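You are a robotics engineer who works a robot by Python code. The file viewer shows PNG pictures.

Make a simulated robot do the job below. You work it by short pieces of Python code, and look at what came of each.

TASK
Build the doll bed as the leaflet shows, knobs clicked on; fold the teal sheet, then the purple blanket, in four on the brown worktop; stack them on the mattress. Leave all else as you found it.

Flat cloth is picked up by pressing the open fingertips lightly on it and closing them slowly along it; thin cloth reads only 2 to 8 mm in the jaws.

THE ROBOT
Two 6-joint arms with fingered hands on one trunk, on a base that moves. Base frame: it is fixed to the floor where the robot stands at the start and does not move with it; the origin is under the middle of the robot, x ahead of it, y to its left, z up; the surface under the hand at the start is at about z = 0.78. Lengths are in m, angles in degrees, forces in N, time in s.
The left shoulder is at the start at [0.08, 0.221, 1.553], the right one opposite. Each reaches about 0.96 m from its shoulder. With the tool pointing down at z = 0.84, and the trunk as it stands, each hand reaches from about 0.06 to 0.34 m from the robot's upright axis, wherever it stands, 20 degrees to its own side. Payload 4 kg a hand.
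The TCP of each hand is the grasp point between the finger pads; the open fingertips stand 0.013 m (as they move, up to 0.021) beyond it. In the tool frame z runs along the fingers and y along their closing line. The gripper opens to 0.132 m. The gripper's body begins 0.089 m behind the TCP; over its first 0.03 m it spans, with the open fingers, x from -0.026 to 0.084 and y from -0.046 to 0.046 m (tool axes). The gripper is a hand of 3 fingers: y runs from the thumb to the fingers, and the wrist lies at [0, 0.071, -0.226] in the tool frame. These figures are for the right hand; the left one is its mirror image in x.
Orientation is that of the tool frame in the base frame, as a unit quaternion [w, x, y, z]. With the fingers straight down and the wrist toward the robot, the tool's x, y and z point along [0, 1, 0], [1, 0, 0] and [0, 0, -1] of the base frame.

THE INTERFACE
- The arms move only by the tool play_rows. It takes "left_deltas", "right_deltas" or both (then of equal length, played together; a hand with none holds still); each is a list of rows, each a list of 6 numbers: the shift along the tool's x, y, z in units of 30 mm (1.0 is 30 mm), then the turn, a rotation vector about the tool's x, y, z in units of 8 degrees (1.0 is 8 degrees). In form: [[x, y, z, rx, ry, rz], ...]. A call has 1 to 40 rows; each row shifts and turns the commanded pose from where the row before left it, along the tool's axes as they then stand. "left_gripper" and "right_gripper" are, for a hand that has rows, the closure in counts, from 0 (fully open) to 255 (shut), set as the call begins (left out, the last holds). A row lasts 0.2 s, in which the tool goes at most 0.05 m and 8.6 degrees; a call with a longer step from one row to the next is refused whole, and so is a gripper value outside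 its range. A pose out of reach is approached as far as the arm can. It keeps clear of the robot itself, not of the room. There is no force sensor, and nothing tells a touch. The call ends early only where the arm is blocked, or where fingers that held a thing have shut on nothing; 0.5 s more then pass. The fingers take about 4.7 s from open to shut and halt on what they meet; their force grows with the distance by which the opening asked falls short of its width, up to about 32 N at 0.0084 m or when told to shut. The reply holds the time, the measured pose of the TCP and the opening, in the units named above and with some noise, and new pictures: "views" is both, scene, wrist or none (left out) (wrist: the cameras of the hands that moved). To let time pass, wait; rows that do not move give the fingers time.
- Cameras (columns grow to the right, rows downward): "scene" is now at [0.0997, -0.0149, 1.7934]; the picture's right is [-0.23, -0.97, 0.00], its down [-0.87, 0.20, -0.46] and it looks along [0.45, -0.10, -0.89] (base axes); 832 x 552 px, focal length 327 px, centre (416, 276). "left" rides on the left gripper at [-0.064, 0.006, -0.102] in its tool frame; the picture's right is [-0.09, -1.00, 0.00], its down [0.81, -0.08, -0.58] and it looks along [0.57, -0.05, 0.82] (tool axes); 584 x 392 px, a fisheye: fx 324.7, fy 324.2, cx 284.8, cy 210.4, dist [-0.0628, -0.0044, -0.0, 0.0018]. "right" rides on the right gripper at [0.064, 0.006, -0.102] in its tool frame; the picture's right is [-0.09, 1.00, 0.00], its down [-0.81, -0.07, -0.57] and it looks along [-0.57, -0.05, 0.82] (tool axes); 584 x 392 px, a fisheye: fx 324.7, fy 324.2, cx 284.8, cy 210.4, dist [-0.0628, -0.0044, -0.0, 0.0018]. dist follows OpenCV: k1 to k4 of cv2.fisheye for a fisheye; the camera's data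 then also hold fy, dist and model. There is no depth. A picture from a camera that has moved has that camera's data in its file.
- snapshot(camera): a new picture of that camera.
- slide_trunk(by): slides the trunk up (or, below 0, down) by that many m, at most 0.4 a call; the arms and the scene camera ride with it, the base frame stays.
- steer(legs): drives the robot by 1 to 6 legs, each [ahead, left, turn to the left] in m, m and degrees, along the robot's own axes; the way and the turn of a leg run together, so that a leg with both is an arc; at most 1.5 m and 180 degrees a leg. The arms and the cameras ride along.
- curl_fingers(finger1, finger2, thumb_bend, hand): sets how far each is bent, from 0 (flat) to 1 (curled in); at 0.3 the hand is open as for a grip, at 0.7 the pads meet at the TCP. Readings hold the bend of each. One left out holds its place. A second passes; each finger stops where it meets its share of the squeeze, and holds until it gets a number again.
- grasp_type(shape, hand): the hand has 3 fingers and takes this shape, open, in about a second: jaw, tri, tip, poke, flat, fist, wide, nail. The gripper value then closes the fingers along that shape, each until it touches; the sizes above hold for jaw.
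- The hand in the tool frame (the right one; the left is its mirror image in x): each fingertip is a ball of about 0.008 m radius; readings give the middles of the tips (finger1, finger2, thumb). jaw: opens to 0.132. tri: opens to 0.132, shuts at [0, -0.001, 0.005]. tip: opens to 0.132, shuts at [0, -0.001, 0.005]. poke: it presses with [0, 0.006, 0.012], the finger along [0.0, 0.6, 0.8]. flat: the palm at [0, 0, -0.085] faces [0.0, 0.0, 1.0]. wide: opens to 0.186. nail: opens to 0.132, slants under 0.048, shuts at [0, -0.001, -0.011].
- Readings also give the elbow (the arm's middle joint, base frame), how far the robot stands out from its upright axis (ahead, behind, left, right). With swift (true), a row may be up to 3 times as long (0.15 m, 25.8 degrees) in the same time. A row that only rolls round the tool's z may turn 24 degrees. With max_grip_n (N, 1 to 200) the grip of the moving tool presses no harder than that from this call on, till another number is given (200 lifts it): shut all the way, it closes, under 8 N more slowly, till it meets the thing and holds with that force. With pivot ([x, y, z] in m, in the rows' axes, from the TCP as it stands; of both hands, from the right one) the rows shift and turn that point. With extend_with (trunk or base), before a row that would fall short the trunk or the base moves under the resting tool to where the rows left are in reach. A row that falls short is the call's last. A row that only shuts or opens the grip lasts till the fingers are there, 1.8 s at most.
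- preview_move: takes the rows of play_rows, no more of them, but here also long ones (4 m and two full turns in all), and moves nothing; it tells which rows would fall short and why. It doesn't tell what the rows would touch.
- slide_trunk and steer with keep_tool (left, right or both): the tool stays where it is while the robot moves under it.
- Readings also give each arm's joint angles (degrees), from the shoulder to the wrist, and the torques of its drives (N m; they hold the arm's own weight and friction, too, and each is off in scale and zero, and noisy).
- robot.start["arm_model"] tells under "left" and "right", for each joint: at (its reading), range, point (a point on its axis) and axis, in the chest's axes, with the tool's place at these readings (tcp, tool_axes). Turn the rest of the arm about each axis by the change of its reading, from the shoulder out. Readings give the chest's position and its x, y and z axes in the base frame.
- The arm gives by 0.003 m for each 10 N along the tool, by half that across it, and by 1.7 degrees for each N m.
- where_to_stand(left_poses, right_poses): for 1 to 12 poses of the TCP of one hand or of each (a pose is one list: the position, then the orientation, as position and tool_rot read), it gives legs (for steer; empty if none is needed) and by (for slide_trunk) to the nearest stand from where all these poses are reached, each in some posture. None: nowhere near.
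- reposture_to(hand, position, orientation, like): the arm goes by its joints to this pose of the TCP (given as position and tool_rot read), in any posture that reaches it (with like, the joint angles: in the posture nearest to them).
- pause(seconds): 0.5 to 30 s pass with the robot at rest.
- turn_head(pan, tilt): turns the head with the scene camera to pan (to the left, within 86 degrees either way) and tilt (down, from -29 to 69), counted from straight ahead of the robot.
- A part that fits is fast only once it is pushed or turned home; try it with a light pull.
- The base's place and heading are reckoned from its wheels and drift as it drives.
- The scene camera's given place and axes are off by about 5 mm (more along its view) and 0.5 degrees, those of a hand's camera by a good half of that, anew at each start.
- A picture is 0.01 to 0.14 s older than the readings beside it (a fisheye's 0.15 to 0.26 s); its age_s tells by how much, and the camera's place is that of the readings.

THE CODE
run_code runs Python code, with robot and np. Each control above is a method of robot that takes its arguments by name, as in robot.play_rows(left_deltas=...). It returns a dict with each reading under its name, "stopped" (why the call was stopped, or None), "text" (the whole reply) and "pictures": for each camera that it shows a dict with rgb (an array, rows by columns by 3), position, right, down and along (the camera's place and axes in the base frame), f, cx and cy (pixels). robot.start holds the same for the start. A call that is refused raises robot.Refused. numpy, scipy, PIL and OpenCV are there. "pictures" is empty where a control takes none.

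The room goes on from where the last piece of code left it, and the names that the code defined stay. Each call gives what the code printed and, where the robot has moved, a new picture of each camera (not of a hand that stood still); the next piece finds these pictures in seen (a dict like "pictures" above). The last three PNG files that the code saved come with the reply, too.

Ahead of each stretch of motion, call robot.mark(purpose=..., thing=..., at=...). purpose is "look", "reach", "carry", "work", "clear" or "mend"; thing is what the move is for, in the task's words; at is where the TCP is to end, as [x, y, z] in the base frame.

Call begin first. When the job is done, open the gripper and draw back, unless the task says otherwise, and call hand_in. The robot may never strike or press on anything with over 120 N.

Request:
begin()

```text
The code runs in /workdir/runs/start0.
time: 0.0
left_position: [0.5964, 0.2325, 0.9213]
left_tool_rot: [0.0, 0.707, 0.707, 0.0]
left_opening: 0.1319
left_shape: jaw
left_bend: [0.3, 0.3, 0.3]
left_fingertips: [[-0.0123, 0.0746, 0.0044], [0.0122, 0.0742, 0.005], [-0.001, -0.0745, 0.0042]]
left_joint angles: [1.1, 39.8, 0.0, 32.5, -0.8, -112.1, -1.2]
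left_joint torques: [-0.46, 23.19, -0.05, 5.62, 0.01, -0.19, -0.1]
left_elbow: [0.349, 0.226, 1.29]
right_position: [0.5566, -0.2565, 0.8986]
right_tool_rot: [0.0, 0.707, 0.707, 0.0]
right_opening: 0.1319
right_shape: jaw
right_bend: [0.3, 0.3, 0.3]
right_fingertips: [[0.0126, 0.0743, 0.0055], [-0.011, 0.0744, 0.0058], [-0.0002, -0.0749, 0.0045]]
right_joint angles: [3.7, 30.6, 0.0, 44.7, -2.7, -115.1, -4.0]
right_joint torques: [0.87, 19.46, -0.61, 4.73, -0.06, -0.7, -0.16]
right_elbow: [0.303, -0.235, 1.25]
trunk travel left (down, up): [-0.806, 0.034]
robot x, y, heading: [0.001, -0.0023, 0.0]
stands out: [0.72, 0.29, 0.29, 0.3]
chest position: [0.0053, -0.0001, 1.5531]
chest axes: [[1.0, 0.0, -0.0034], [0.0, 1.0, 0.0001], [0.0034, -0.0001, 1.0]]
head pan, tilt: [-13.1, 62.5]
at 0 s; pictures: scene, right, left
```

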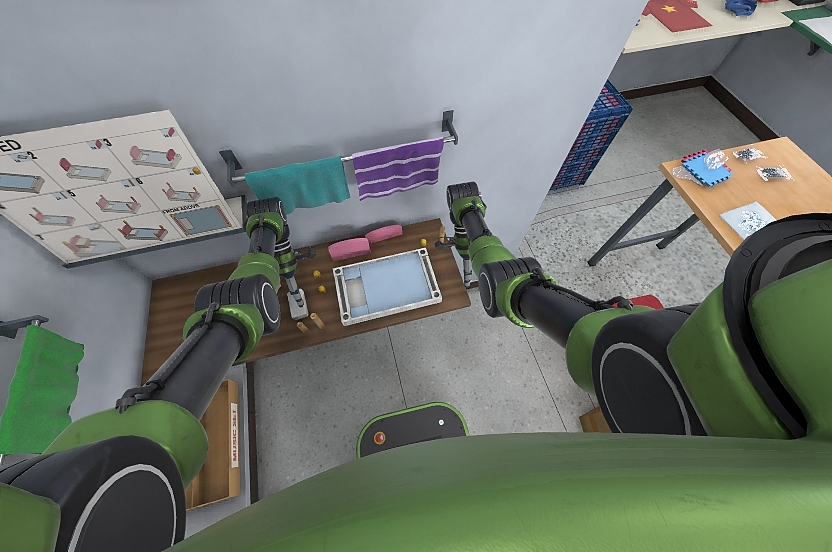

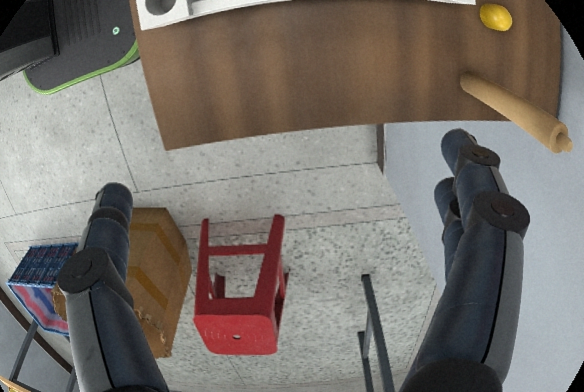

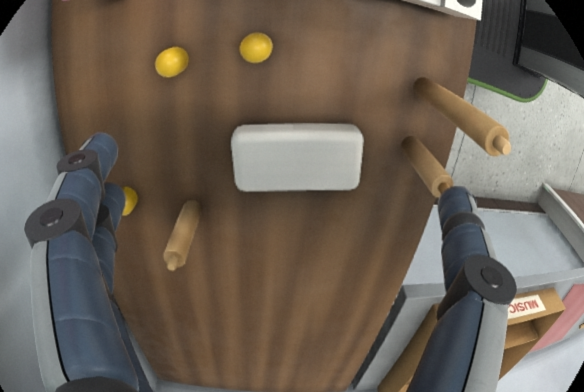

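```python
from PIL import Image
import cv2, json
print(robot.start.keys())
P=robot.start['pictures']
for k,v in P.items():
    print(k,{a:b for a,b in v.items() if a!='rgb'})
def crop(p,x0,y0,x1,y1,s,name):
    im=Image.fromarray(np.asarray(p['rgb'],dtype=np.uint8)).crop((x0,y0,x1,y1)).resize((int((x1-x0)*s),int((y1-y0)*s)),Image.LANCZOS); im.save(name)
crop(P['scene'],0,90,260,290,5,'a.png')
crop(P['scene'],220,130,500,360,5,'b.png')
print(robot.start['arm_model'])
print(robot.start['text'])
```

```text
dict_keys(['stopped', 'text', 'time', 'left_position', 'left_tool_rot', 'left_opening', 'left_shape', 'left_bend', 'left_fingertips', 'left_joint angles', 'left_joint torques', 'left_elbow', 'right_position', 'right_tool_rot', 'right_opening', 'right_shape', 'right_bend', 'right_fingertips', 'right_joint angles', 'right_joint torques', 'right_elbow', 'trunk travel left (down, up)', 'robot x, y, heading', 'stands out', 'chest position', 'chest axes', 'head pan, tilt', 'pictures', 'arm_model'])
scene {'position': array([ 0.0997, -0.0149,  1.7934]), 'right': array([-2.274e-01, -9.738e-01,  7.000e-04]), 'down': array([-0.8656,  0.2018, -0.4582]), 'along': array([ 0.446 , -0.1048, -0.8889]), 'f': 327.2, 'cx': 416.0, 'cy': 276.0, 'age_s': 0.037}
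right {'position': array([ 0.5635, -0.193 ,  0.9998]), 'right': array([ 9.958e-01, -9.140e-02, -7.000e-04]), 'down': array([-0.0744, -0.8142,  0.5757]), 'along': array([-0.0531, -0.5733, -0.8177]), 'f': 324.7, 'cx': 284.8, 'cy': 210.4, 'fy': 324.2, 'dist': array([-0.0628, -0.0044, -0.    ,  0.0018]), 'model': 'fisheye', 'age_s': 0.19}
left {'position': array([0.6029, 0.1702, 1.0222]), 'right': array([-9.956e-01, -9.330e-02,  8.000e-04]), 'down': array([-0.076 ,  0.815 ,  0.5745]), 'along': array([-0.0542,  0.5719, -0.8185]), 'f': 324.7, 'cx': 284.8, 'cy': 210.4, 'fy': 324.2, 'dist': array([-0.0628, -0.0044, -0.    ,  0.0018]), 'model': 'fisheye', 'age_s': 0.175}
{'left': {'at': [1.15, 39.82, 0.0, 32.46, -0.8, -112.12, -1.18], 'range': [[-107.0, 107.0], [-66.0, 124.0], [0.0, 0.0], [2.0, 147.0], [-164.0, 164.0], [-115.0, 115.0], [-172.0, 172.0]], 'point': [[0.0743, 0.2209, 0.104], [0.0747, 0.2209, 0.0004], [0.147, 0.2224, -0.0858], [0.3448, 0.2263, -0.2624], [0.4377, 0.2282, -0.3316], [0.6595, 0.2326, -0.4016], [0.6148, 0.2326, -0.4555]], 'axis': [[-0.0034, 0.0001, 1.0], [0.0201, -0.9998, 0.0001], [0.0, 0.0, 0.0], [0.0201, -0.9998, 0.0001], [-0.9534, -0.0191, 0.3012], [0.0159, -0.9998, -0.0132], [0.6382, 0.0, 0.7699]], 'slides': [False, False, False, False, False, False, False], 'tcp': [0.5901, 0.2326, -0.6276], 'tool_axes': [[0.0001, 1.0, 0.0], [1.0, -0.0001, 0.0059], [0.0059, 0.0, -1.0]]}, 'right': {'at': [3.75, 30.62, 0.0, 44.7, -2.66, -115.09, -4.04], 'range': [[-107.0, 107.0], [-66.0, 124.0], [0.0, 0.0], [2.0, 147.0], [-164.0, 164.0], [-115.0, 115.0], [-172.0, 172.0]], 'point': [[0.0743, -0.2207, 0.104], [0.0747, -0.2207, 0.0004], [0.1322, -0.2245, -0.0962], [0.2989, -0.2354, -0.3022], [0.3952, -0.2417, -0.3663], [0.6199, -0.2564, -0.4245], [0.5752, -0.2564, -0.4784]],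 'axis': [[0.0034, -0.0001, -1.0], [-0.0654, -0.9979, -0.0002], [0.0, 0.0, 0.0], [-0.0654, -0.9979, -0.0002], [0.9661, -0.0633, -0.2501], [-0.0537, -0.9975, 0.0449], [-0.6382, -0.0002, -0.7699]], 'slides': [False, False, False, False, False, False, False], 'tcp': [0.5505, -0.2564, -0.6505], 'tool_axes': [[-0.0005, 1.0, 0.0001], [1.0, 0.0005, 0.006], [0.006, 0.0001, -1.0]]}}
time: 0.0
left_position: [0.5964, 0.2325, 0.9213]
left_tool_rot: [0.0, 0.707, 0.707, 0.0]
left_opening: 0.1319
left_shape: jaw
left_bend: [0.3, 0.3, 0.3]
left_fingertips: [[-0.0123, 0.0746, 0.0044], [0.0122, 0.0742, 0.005], [-0.001, -0.0745, 0.0042]]
left_joint angles: [1.1, 39.8, 0.0, 32.5, -0.8, -112.1, -1.2]
left_joint torques: [-0.46, 23.19, -0.05, 5.62, 0.01, -0.19, -0.1]
left_elbow: [0.349, 0.226, 1.29]
right_position: [0.5566, -0.2565, 0.8986]
right_tool_rot: [0.0, 0.707, 0.707, 0.0]
right_opening: 0.1319
right_shape: jaw
right_bend: [0.3, 0.3, 0.3]
right_fingertips: [[0.0126, 0.0743, 0.0055], [-0.011, 0.0744, 0.0058], [-0.0002, -0.0749, 0.0045]]
right_joint angles: [3.7, 30.6, 0.0, 44.7, -2.7, -115.1, -4.0]
right_joint torques: [0.87, 19.46, -0.61, 4.73, -0.06, -0.7, -0.16]
right_elbow: [0.303, -0.235, 1.25]
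trunk travel left (down, up): [-0.806, 0.034]
robot x, y, heading: [0.001, -0.0023, 0.0]
stands out: [0.72, 0.29, 0.29, 0.3]
chest position: [0.0053, -0.0001, 1.5531]
chest axes: [[1.0, 0.0, -0.0034], [0.0, 1.0, 0.0001], [0.0034, -0.0001, 1.0]]
head pan, tilt: [-13.1, 62.5]
at 0 s; pictures: a.png, b.png
```

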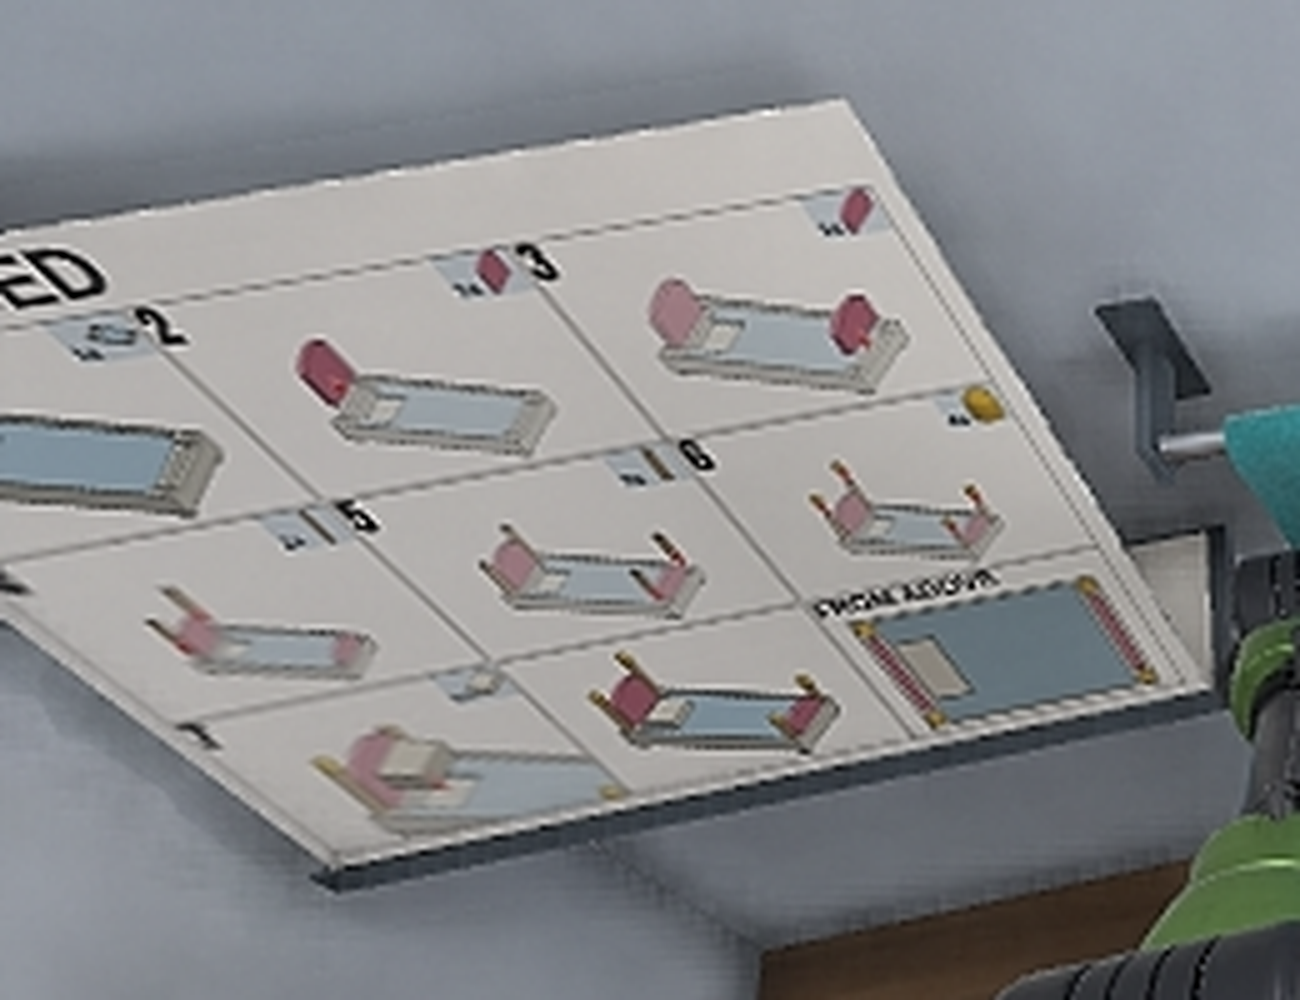

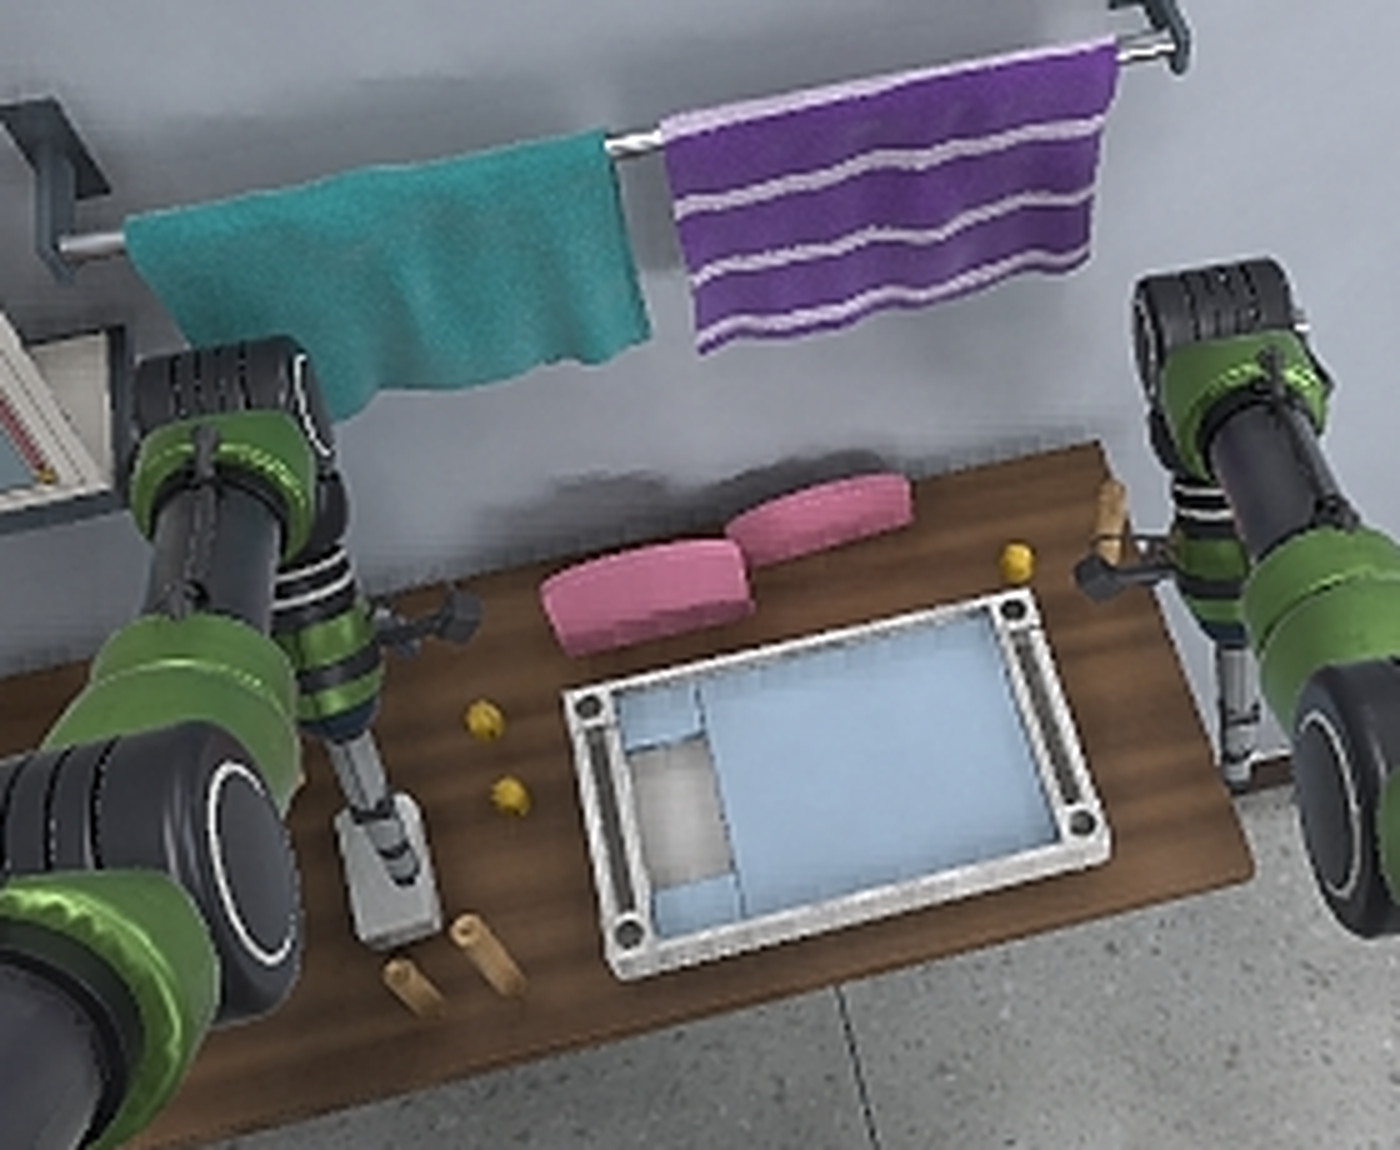

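```python
robot.mark(purpose="look", thing="leaflet", at=[0.5964,0.2325,0.9213])
r=robot.turn_head(pan=35,tilt=45)
S1=r['pictures']['scene']
print({a:b for a,b in S1.items() if a!='rgb'})
```

```text
{'position': array([0.105 , 0.0479, 1.8165]), 'right': array([ 0.5726, -0.8198, -0.002 ]), 'down': array([-0.5815, -0.4044, -0.7059]), 'along': array([ 0.5779,  0.4054, -0.7083]), 'f': 327.2, 'cx': 416.0, 'cy': 276.0, 'age_s': 0.028}
at 2 s; pictures: scene
```

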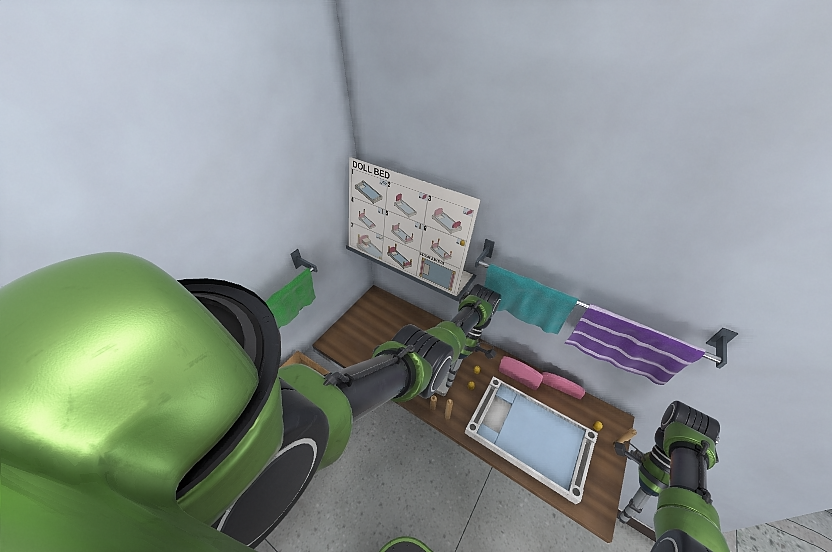

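```python
def avg(cam,n=6):
    ps=[robot.snapshot(camera=cam)['pictures'][cam] for i in range(n)]
    p=dict(ps[-1]); p['rgb']=np.mean([q['rgb'].astype(float) for q in ps],0).round().astype(np.uint8)
    for k in ['position','right','down','along']:
        p[k]=np.mean([q[k] for q in ps],0)
    return p
S1=avg('scene')
crop(S1,340,145,490,305,8,'a.png')
crop(S1,400,330,660,550,5,'b.png')
# rectify leaflet
src=np.float32([[349.5,157],[480,198],[459,294],[347,246]])
dst=np.float32([[0,0],[1400,0],[1400,1000],[0,1000]])
H=cv2.getPerspectiveTransform(src,dst)
Image.fromarray(cv2.warpPerspective(S1['rgb'],H,(1400,1050),flags=cv2.INTER_CUBIC)).save('c.png')
```

```text
at 2 s; pictures: a.png, b.png, c.png
```

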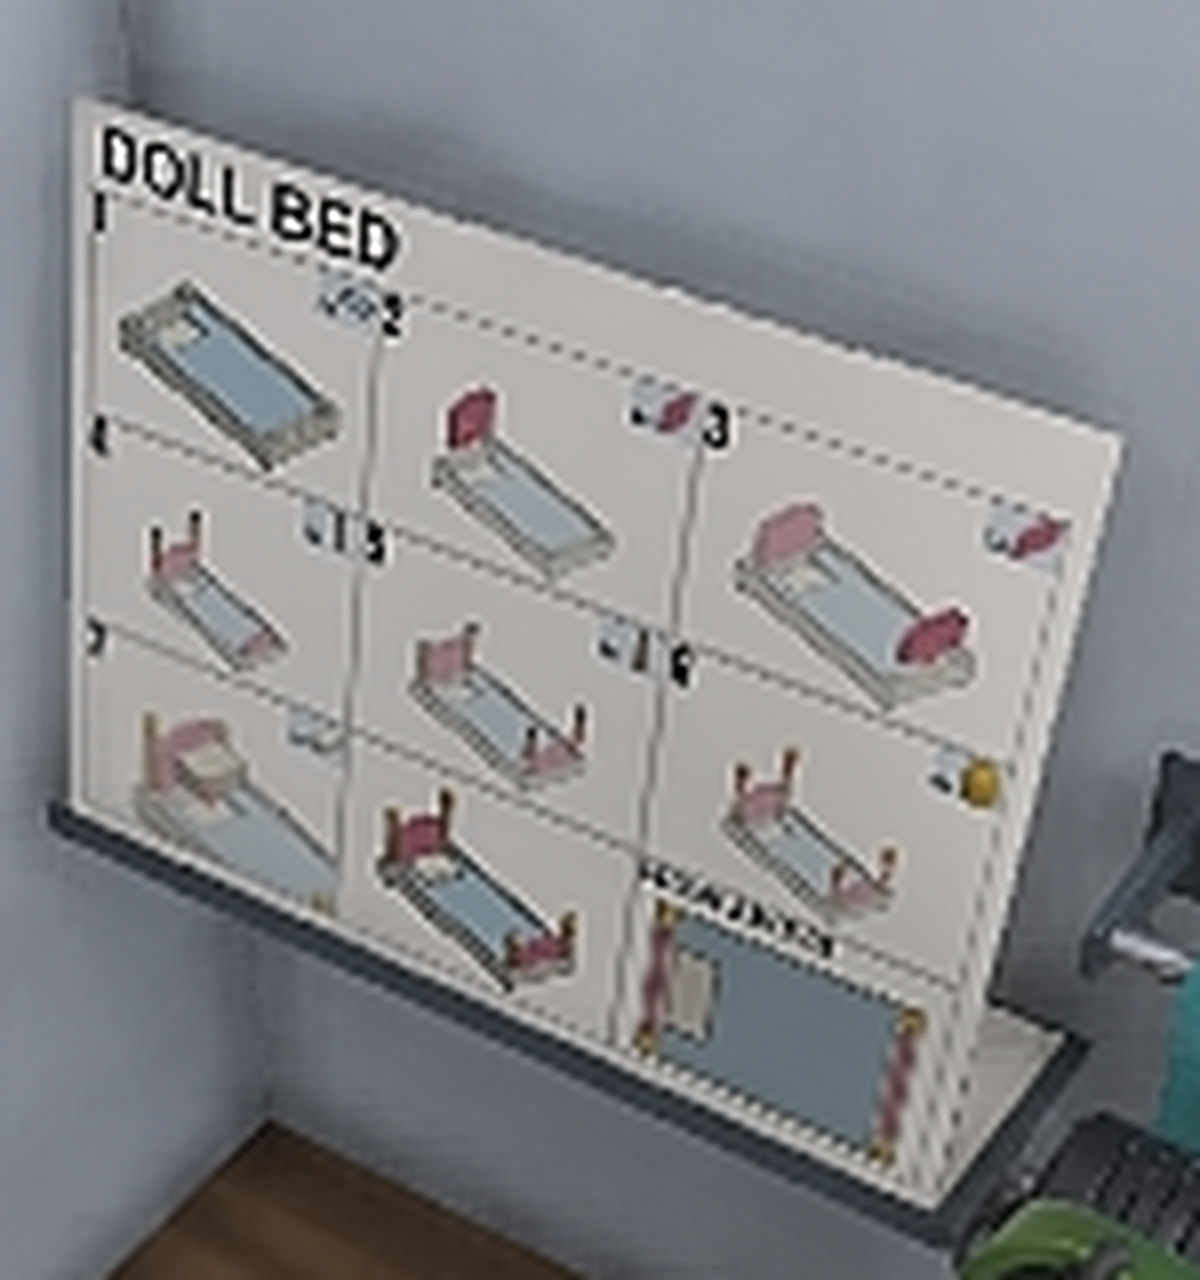

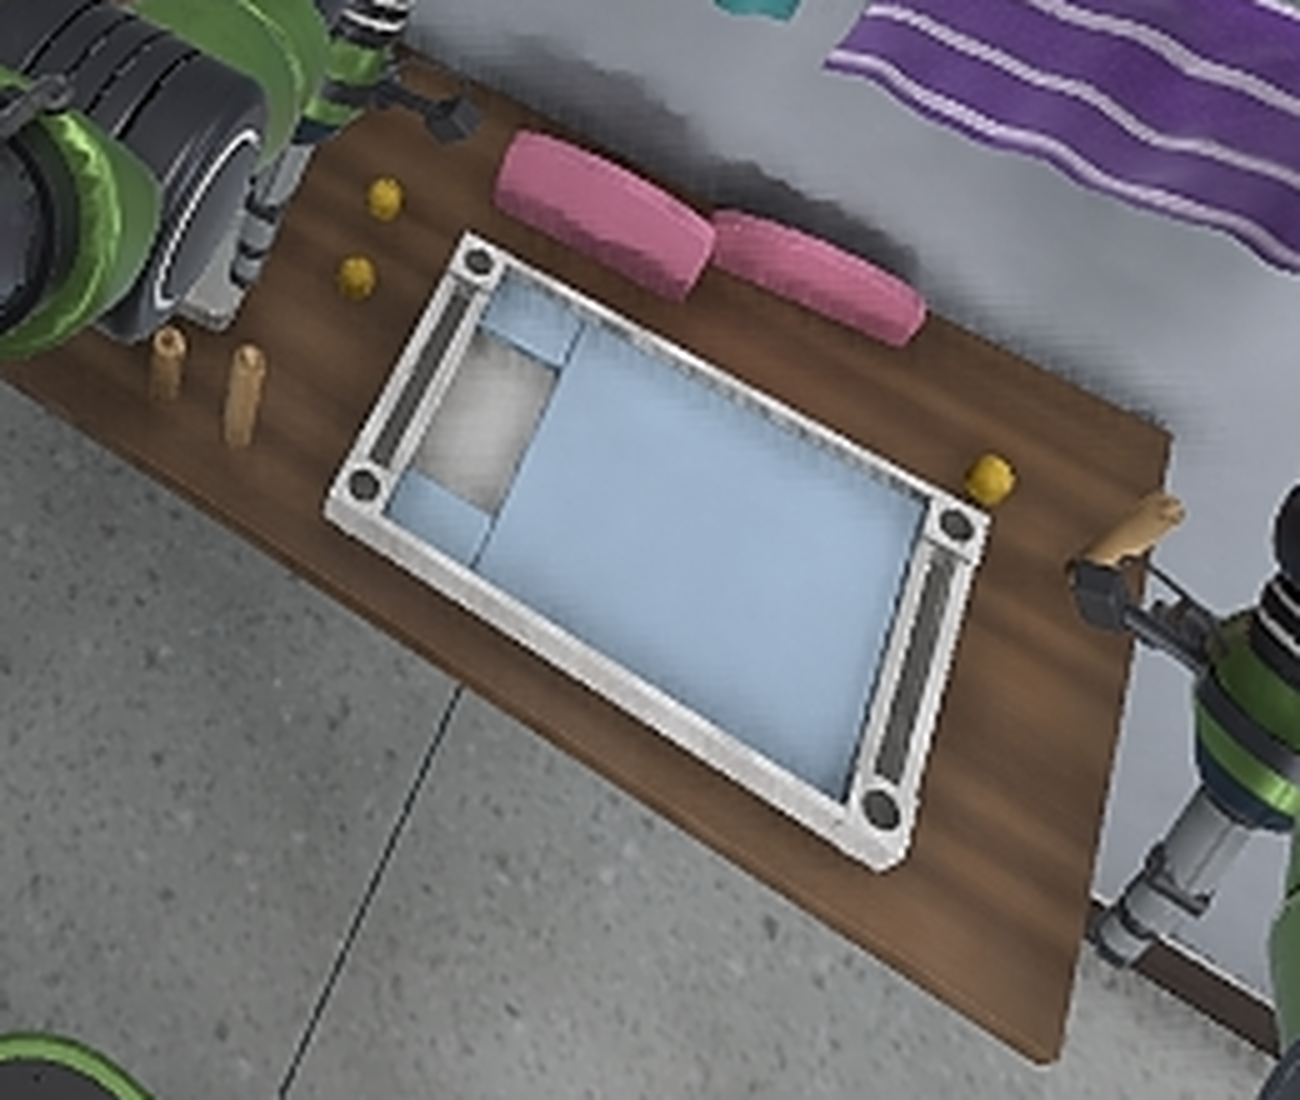

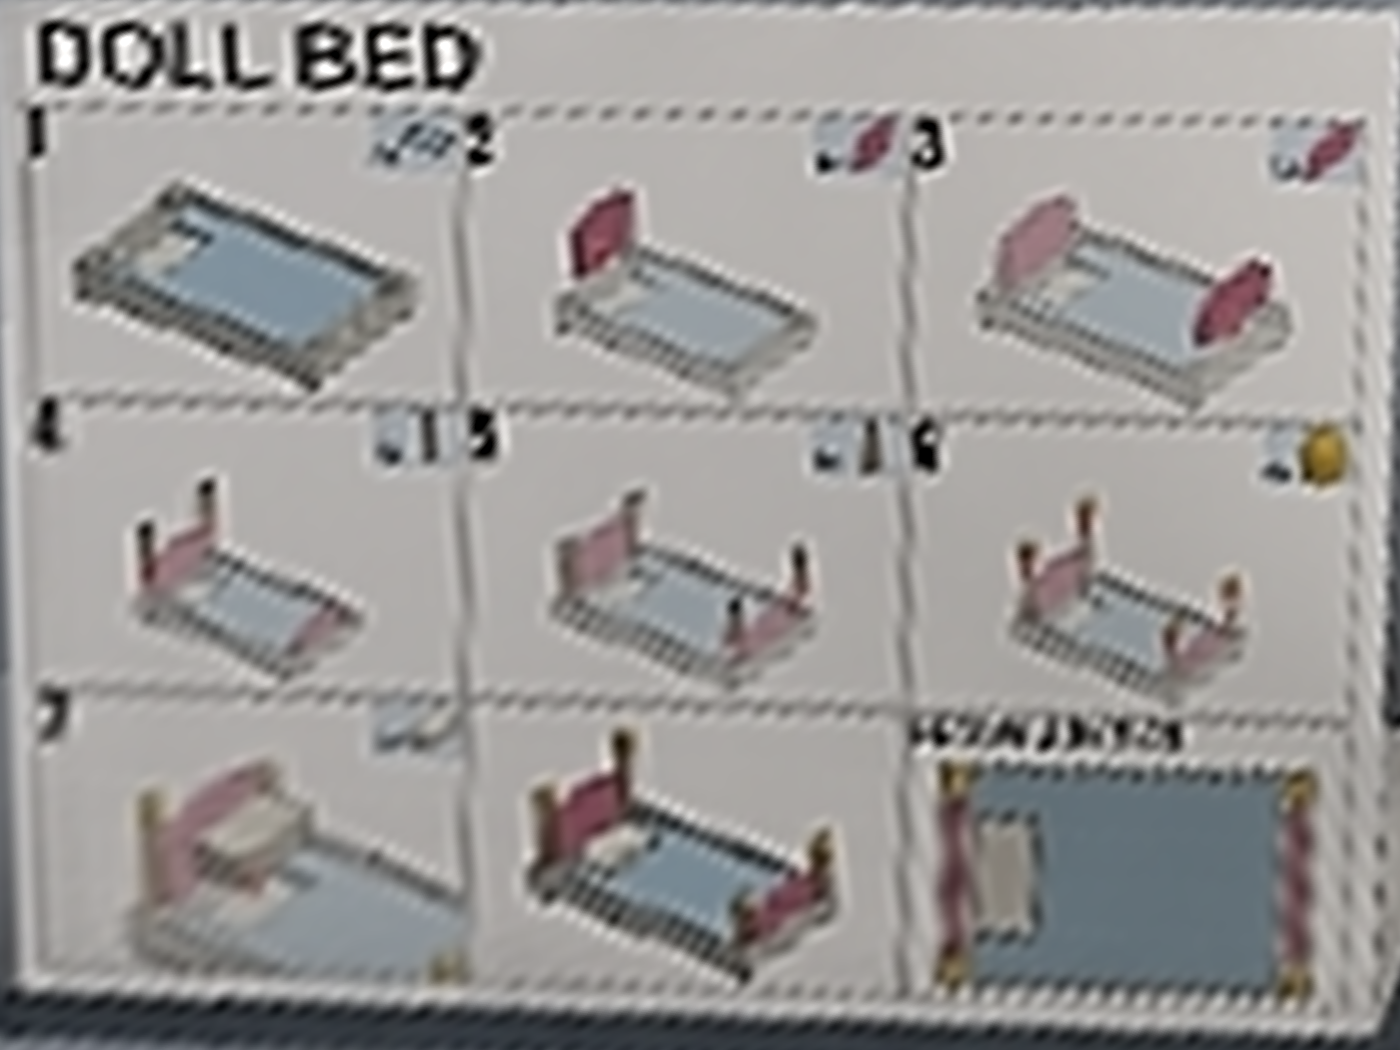

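```python
from scipy.spatial.transform import Rotation as Rot
from scipy.optimize import least_squares
np.set_printoptions(precision=4,suppress=True,linewidth=160)
def camR(p):
    R=np.array([p['right'],p['down'],p['along']],float).T
    U,_,Vt=np.linalg.svd(R); return U@Vt
def ray(p,u,v):
    R=camR(p)
    if p.get('model')=='fisheye':
        x=(u-p['cx'])/p['f']; y=(v-p['cy'])/p['fy']; td=np.hypot(x,y); k=p['dist']; t=td
        for i in range(20):
            f=t*(1+k[0]*t**2+k[1]*t**4+k[2]*t**6+k[3]*t**8)-td
            df=1+3*k[0]*t**2+5*k[1]*t**4+7*k[2]*t**6+9*k[3]*t**8
            t-=f/df
        d=np.array([x/td*np.sin(t),y/td*np.sin(t),np.cos(t)]) if td>1e-9 else np.array([0,0,1.])
    else:
        d=np.array([(u-p['cx'])/p['f'],(v-p['cy'])/p['f'],1.]); d/=np.linalg.norm(d)
    return R@d
def proj(p,X):
    X=np.atleast_2d(np.asarray(X,float)); c=(X-p['position'])@camR(p)
    if p.get('model')=='fisheye':
        r=np.hypot(c[:,0],c[:,1])+1e-12; t=np.arctan2(r,c[:,2]); k=p['dist']
        td=t*(1+k[0]*t**2+k[1]*t**4+k[2]*t**6+k[3]*t**8)
        o=np.stack([p['cx']+p['f']*td*c[:,0]/r,p['cy']+p['fy']*td*c[:,1]/r],1)
    else:
        o=np.stack([p['cx']+p['f']*c[:,0]/c[:,2],p['cy']+p['f']*c[:,1]/c[:,2]],1)
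    return o if len(o)>1 else o[0]
def onz(p,u,v,z):
    d=ray(p,u,v); return p['position']+d*(z-p['position'][2])/d[2]
def onplane(p,u,v,P0,n):
    d=ray(p,u,v); n=np.array(n,float); return p['position']+d*((np.array(P0)-p['position'])@n)/(d@n)
def tri(obs):
    A=np.zeros((3,3));b=np.zeros(3)
    for p,u,v in obs:
        d=ray(p,u,v); M=np.eye(3)-np.outer(d,d); A+=M;b+=M@p['position']
    X=np.linalg.solve(A,b)
    return X,[np.round(proj(p,X)-[u,v],1) for p,u,v in obs]
def ortho(p,z,x0,x1,y0,y1,res=0.001,name=None,grid=0.05):
    # picture: up=+x, left=+y
    xs=np.arange(x1,x0,-res); ys=np.arange(y1,y0,-res)
    X,Y=np.meshgrid(xs,ys,indexing='ij')
    uv=proj(p,np.stack([X.ravel(),Y.ravel(),np.full(X.size,z)],1)).reshape(X.shape+(2,)).astype(np.float32)
    im=cv2.remap(np.ascontiguousarray(p['rgb']),uv[...,0],uv[...,1],cv2.INTER_CUBIC)
    if grid:
        ov=im.copy()
        for x in np.arange(np.ceil(x0/grid)*grid,x1,grid):
            r=int(round((x1-x)/res)); cv2.line(ov,(0,r),(im.shape[1],r),(0,255,255),1); cv2.putText(im,'%.2f'%x,(2,r-2),0,0.45,(255,255,0),1)
        for y in np.arange(np.ceil(y0/grid)*grid,y1,grid):
            c=int(round((y1-y)/res)); cv2.line(ov,(c,0),(c,im.shape[0]),(0,255,255),1); cv2.putText(im,'%.2f'%y,(c+2,12),0,0.45,(255,255,0),1)
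        im=cv2.addWeighted(ov,0.3,im,0.7,0)
    if name: Image.fromarray(im).save(name)
    return im
def zoom(p,x0,y0,x1,y1,s,name,pts=None,step=None,gain=1.0):
    rgb=np.clip(np.asarray(p['rgb'],float)*gain,0,255).astype(np.uint8)
    im=np.array(Image.fromarray(rgb).crop((x0,y0,x1,y1)).resize((int((x1-x0)*s),int((y1-y0)*s)),Image.BICUBIC))
    step=step or (10 if s>=6 else 20 if s>=3 else 50)
    for u in range((x0//step+1)*step,x1,step):
        c=int((u-x0+.5)*s); cv2.line(im,(c,0),(c,8),(255,255,0),1); cv2.putText(im,str(u),(c-12,22),0,0.42,(255,255,0),1)
    for v in range((y0//step+1)*step,y1,step):
        c=int((v-y0+.5)*s); cv2.line(im,(0,c),(8,c),(255,255,0),1); cv2.putText(im,str(v),(10,c+4),0,0.42,(255,255,0),1)
    if pts is not None:
        for q in np.atleast_2d(pts):
            cv2.circle(im,(int((q[0]-x0+.5)*s),int((q[1]-y0+.5)*s)),2,(255,0,0),-1)
    if name: Image.fromarray(im).save(name)
    return im
S0=P['scene']; L0=avg('left'); R0=avg('right')
ortho(S1,0.78,0.35,0.85,-0.35,1.05,0.001,'a.png')
zoom(L0,0,0,584,392,2.5,'b.png')
zoom(R0,0,0,584,392,2.5,'c.png')
```

```text
at 2 s; pictures: a.png, b.png, c.png
```

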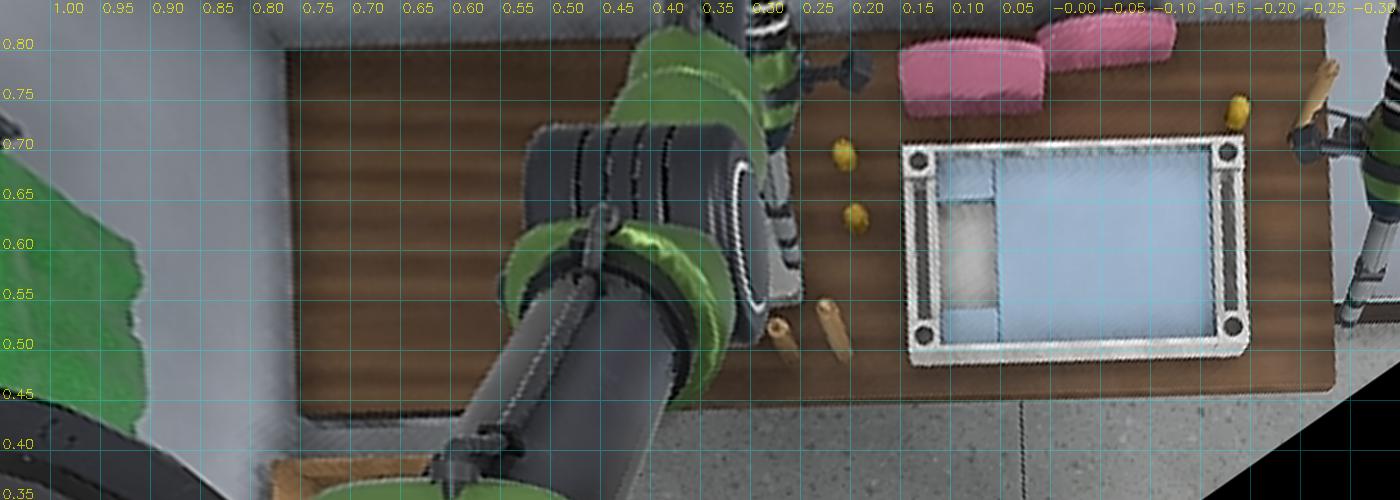

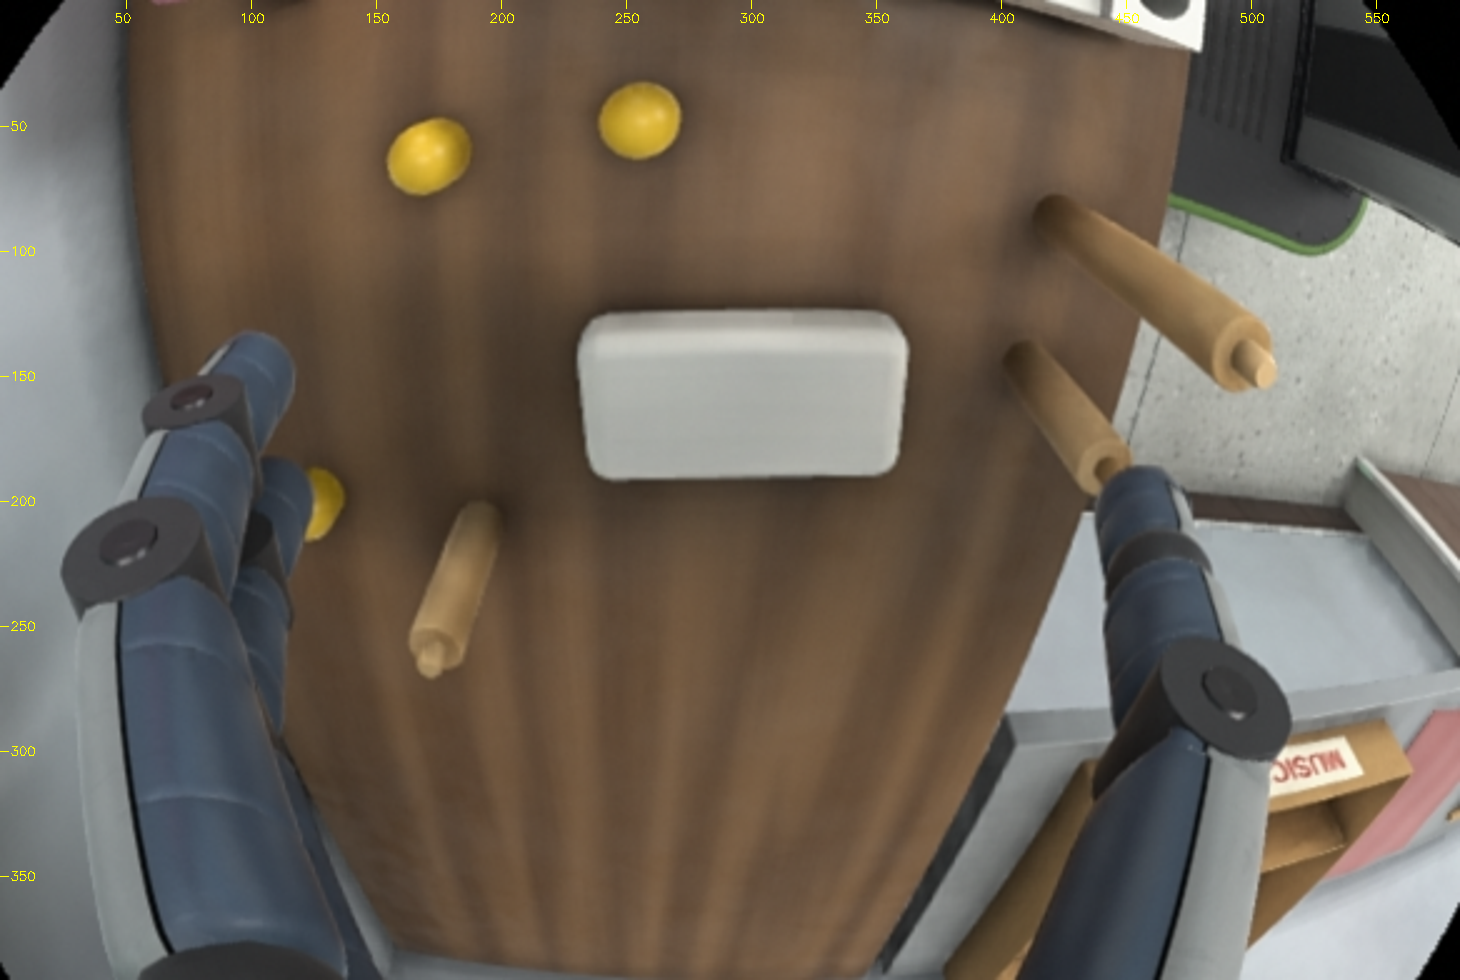

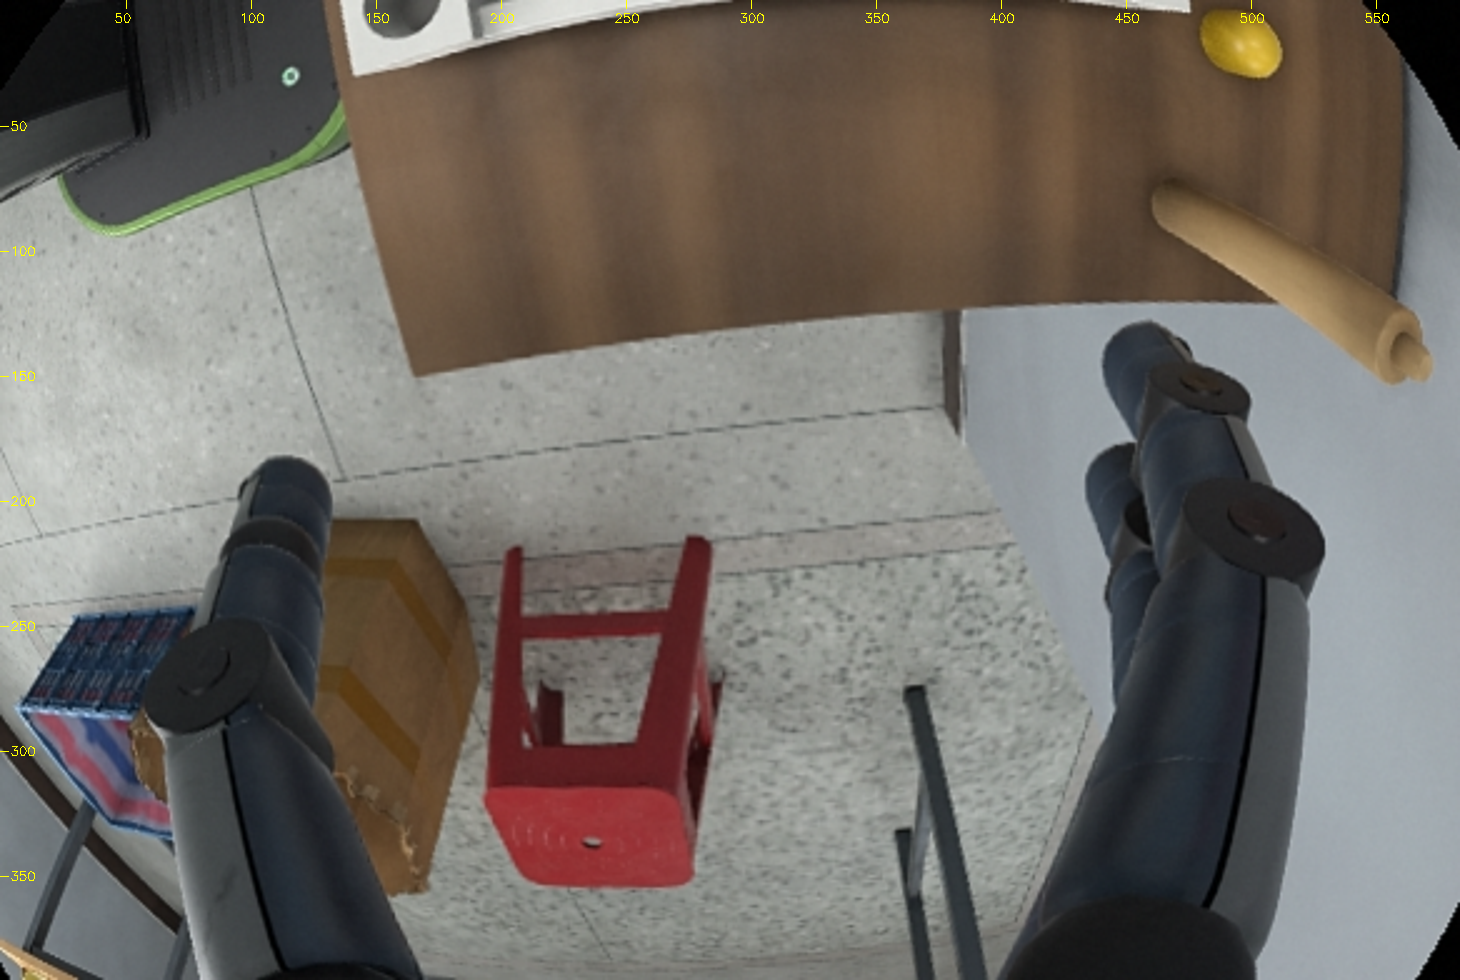

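```python
def s0(a,b): return (S0,220+a/5-.5,130+b/5-.5)
def s1(a,b): return (S1,400+a/5-.5,330+b/5-.5)
def l0(a,b): return (L0,a/2.5-.5,b/2.5-.5)
def r0(a,b): return (R0,a/2.5-.5,b/2.5-.5)
T={'knobA':[s0(511,797),s1(356,277),l0(640,120)],
'knobB':[s0(484,720),s1(385,199),l0(429,156)],
'knobD':[s0(1016,564),s1(991,479),r0(1241,43)],
'post1 top':[s0(466,928),s1(250,355),l0(1262,371)],
'post1 bot':[s0(512,984),s1(237,436),l0(1053,215)],
'post2 top':[s0(397,970),s1(170,340),l0(1120,480)],
'post2 bot':[s0(432,1008),s1(165,392),l0(1023,360)],
'post4 top':[s0(1114,487),s1(1175,510),r0(1420,362)],
'table fr':[s0(1253,876),s1(1052,1066),r0(415,376)],
'bed head near corner top':[s0(617,960),s1(326,503),l0(1202,52)],
'bed foot near corner top':[s0(1110,838),s1(905,850),r0(354,76)],
'bed foot far corner top':[s0(1031,590),s1(990,513),r0(1190,13)],
'hole HN':[s0(629,933),s1(365,484),l0(1164,-3)],
'hole FN':[s0(1082,822),s1(880,808),r0(402,5)],
}
for k,o in T.items(): print(k,*tri(o))
for k,o in {'hole HF':[s0(589,707),s1(479,262)],'hole FF':[s0(1013,610),s1(956,524)],'rail L':[s0(125,243),(S1,486,265)],'rail mid':[s0(633,146),(S1,582.5,304.5)],'rail R':[s0(1119,52),(S1,704,354)]}.items(): print(k,*tri(o))
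print('knobC',onz(*l0(308,503),0.793),'post3 bot',onz(*l0(480,520),0.78))
print('pillow',[onz(*l0(*q),0.805) for q in [(580,340),(908,340),(900,475),(590,479)]])
zoom(S1,460,230,750,400,5,'a.png')
zoom(S0,210,100,470,230,5.5,'b.png')
zoom(S0,315,215,450,335,10,'c.png')
```

```text
knobA [0.6209 0.1904 0.8022] [array([-1.3,  0.4]), array([0.3, 0.3]), array([-0.8, -4.3])]
knobB [0.6765 0.1997 0.813 ] [array([-1.1,  0.5]), array([0.3, 0.1]), array([-1.1, -4. ])]
knobD [ 0.7232 -0.1833  0.7981] [array([-0.7,  1.1]), array([-0.4,  1.2]), array([8.5, 5.9])]
post1 top [0.4924 0.2034 0.9024] [array([-1.5, -0.2]), array([0.2, 0.6]), array([ 0.9, -5.7])]
post1 bot [0.4942 0.2036 0.7891] [array([-0.8,  0.6]), array([ 0.4, -0.3]), array([ 0.1, -2.3])]
post2 top [0.4908 0.254  0.8638] [array([-1.2,  0.2]), array([0.4, 0.1]), array([ 0.9, -3. ])]
post2 bot [0.4916 0.2552 0.7874] [array([-0.8,  0.3]), array([0.4, 0. ]), array([ 0.4, -1.9])]
post4 top [ 0.7179 -0.2489  0.8826] [array([-0.7,  0.4]), array([-0.6, -1. ]), array([-1.9,  7.7])]
table fr [ 0.4621 -0.283   0.7804] [array([-0.7,  0.2]), array([0.1, 0.2]), array([0.7, 2.5])]
bed head near corner top [0.4769 0.1344 0.8287] [array([-2. ,  1.7]), array([ 0.9, -0.4]), array([-1., -7.])]
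bed foot near corner top [ 0.4888 -0.1865  0.8374] [array([-1. , -0.2]), array([0.6, 1. ]), array([0. , 1.9])]
bed foot far corner top [ 0.6758 -0.1802  0.8401] [array([-1.2,  0.7]), array([0.2, 2.2]), array([11. ,  5.1])]
hole HN [0.4942 0.1228 0.8326] [array([-1.6,  0.7]), array([-0.3,  0.2]), array([-1.7, -8.3])]
hole FN [ 0.502  -0.1722  0.8366] [array([-0.8,  0.4]), array([1.2, 0.6]), array([ 0.4, -0.1])]
hole HF [0.7013 0.1332 0.7603] [array([-0. ,  0.2]), array([ 0.1, -0.1])]
hole FF [ 0.7107 -0.1814  0.7612] [array([-0. ,  0.2]), array([ 0.2, -0.2])]
rail L [0.8514 0.3002 1.1069] [array([-0. ,  0.2]), array([ 0.1, -0.1])]
rail mid [0.7605 0.0103 1.1989] [array([ 0. , -0.1]), array([-0.1,  0.1])]
rail R [ 0.7868 -0.2504  1.1828] [array([-0.1,  0.4]), array([ 0.4, -0.3])]
knobC [0.7402 0.3329 0.793 ] post3 bot [0.6741 0.3438 0.78  ]
pillow [array([0.6331, 0.2591, 0.805 ]), array([0.538 , 0.2496, 0.805 ]), array([0.5309, 0.2957, 0.805 ]), array([0.6292, 0.3065, 0.805 ])]
at 2 s; pictures: a.png, b.png, c.png
```

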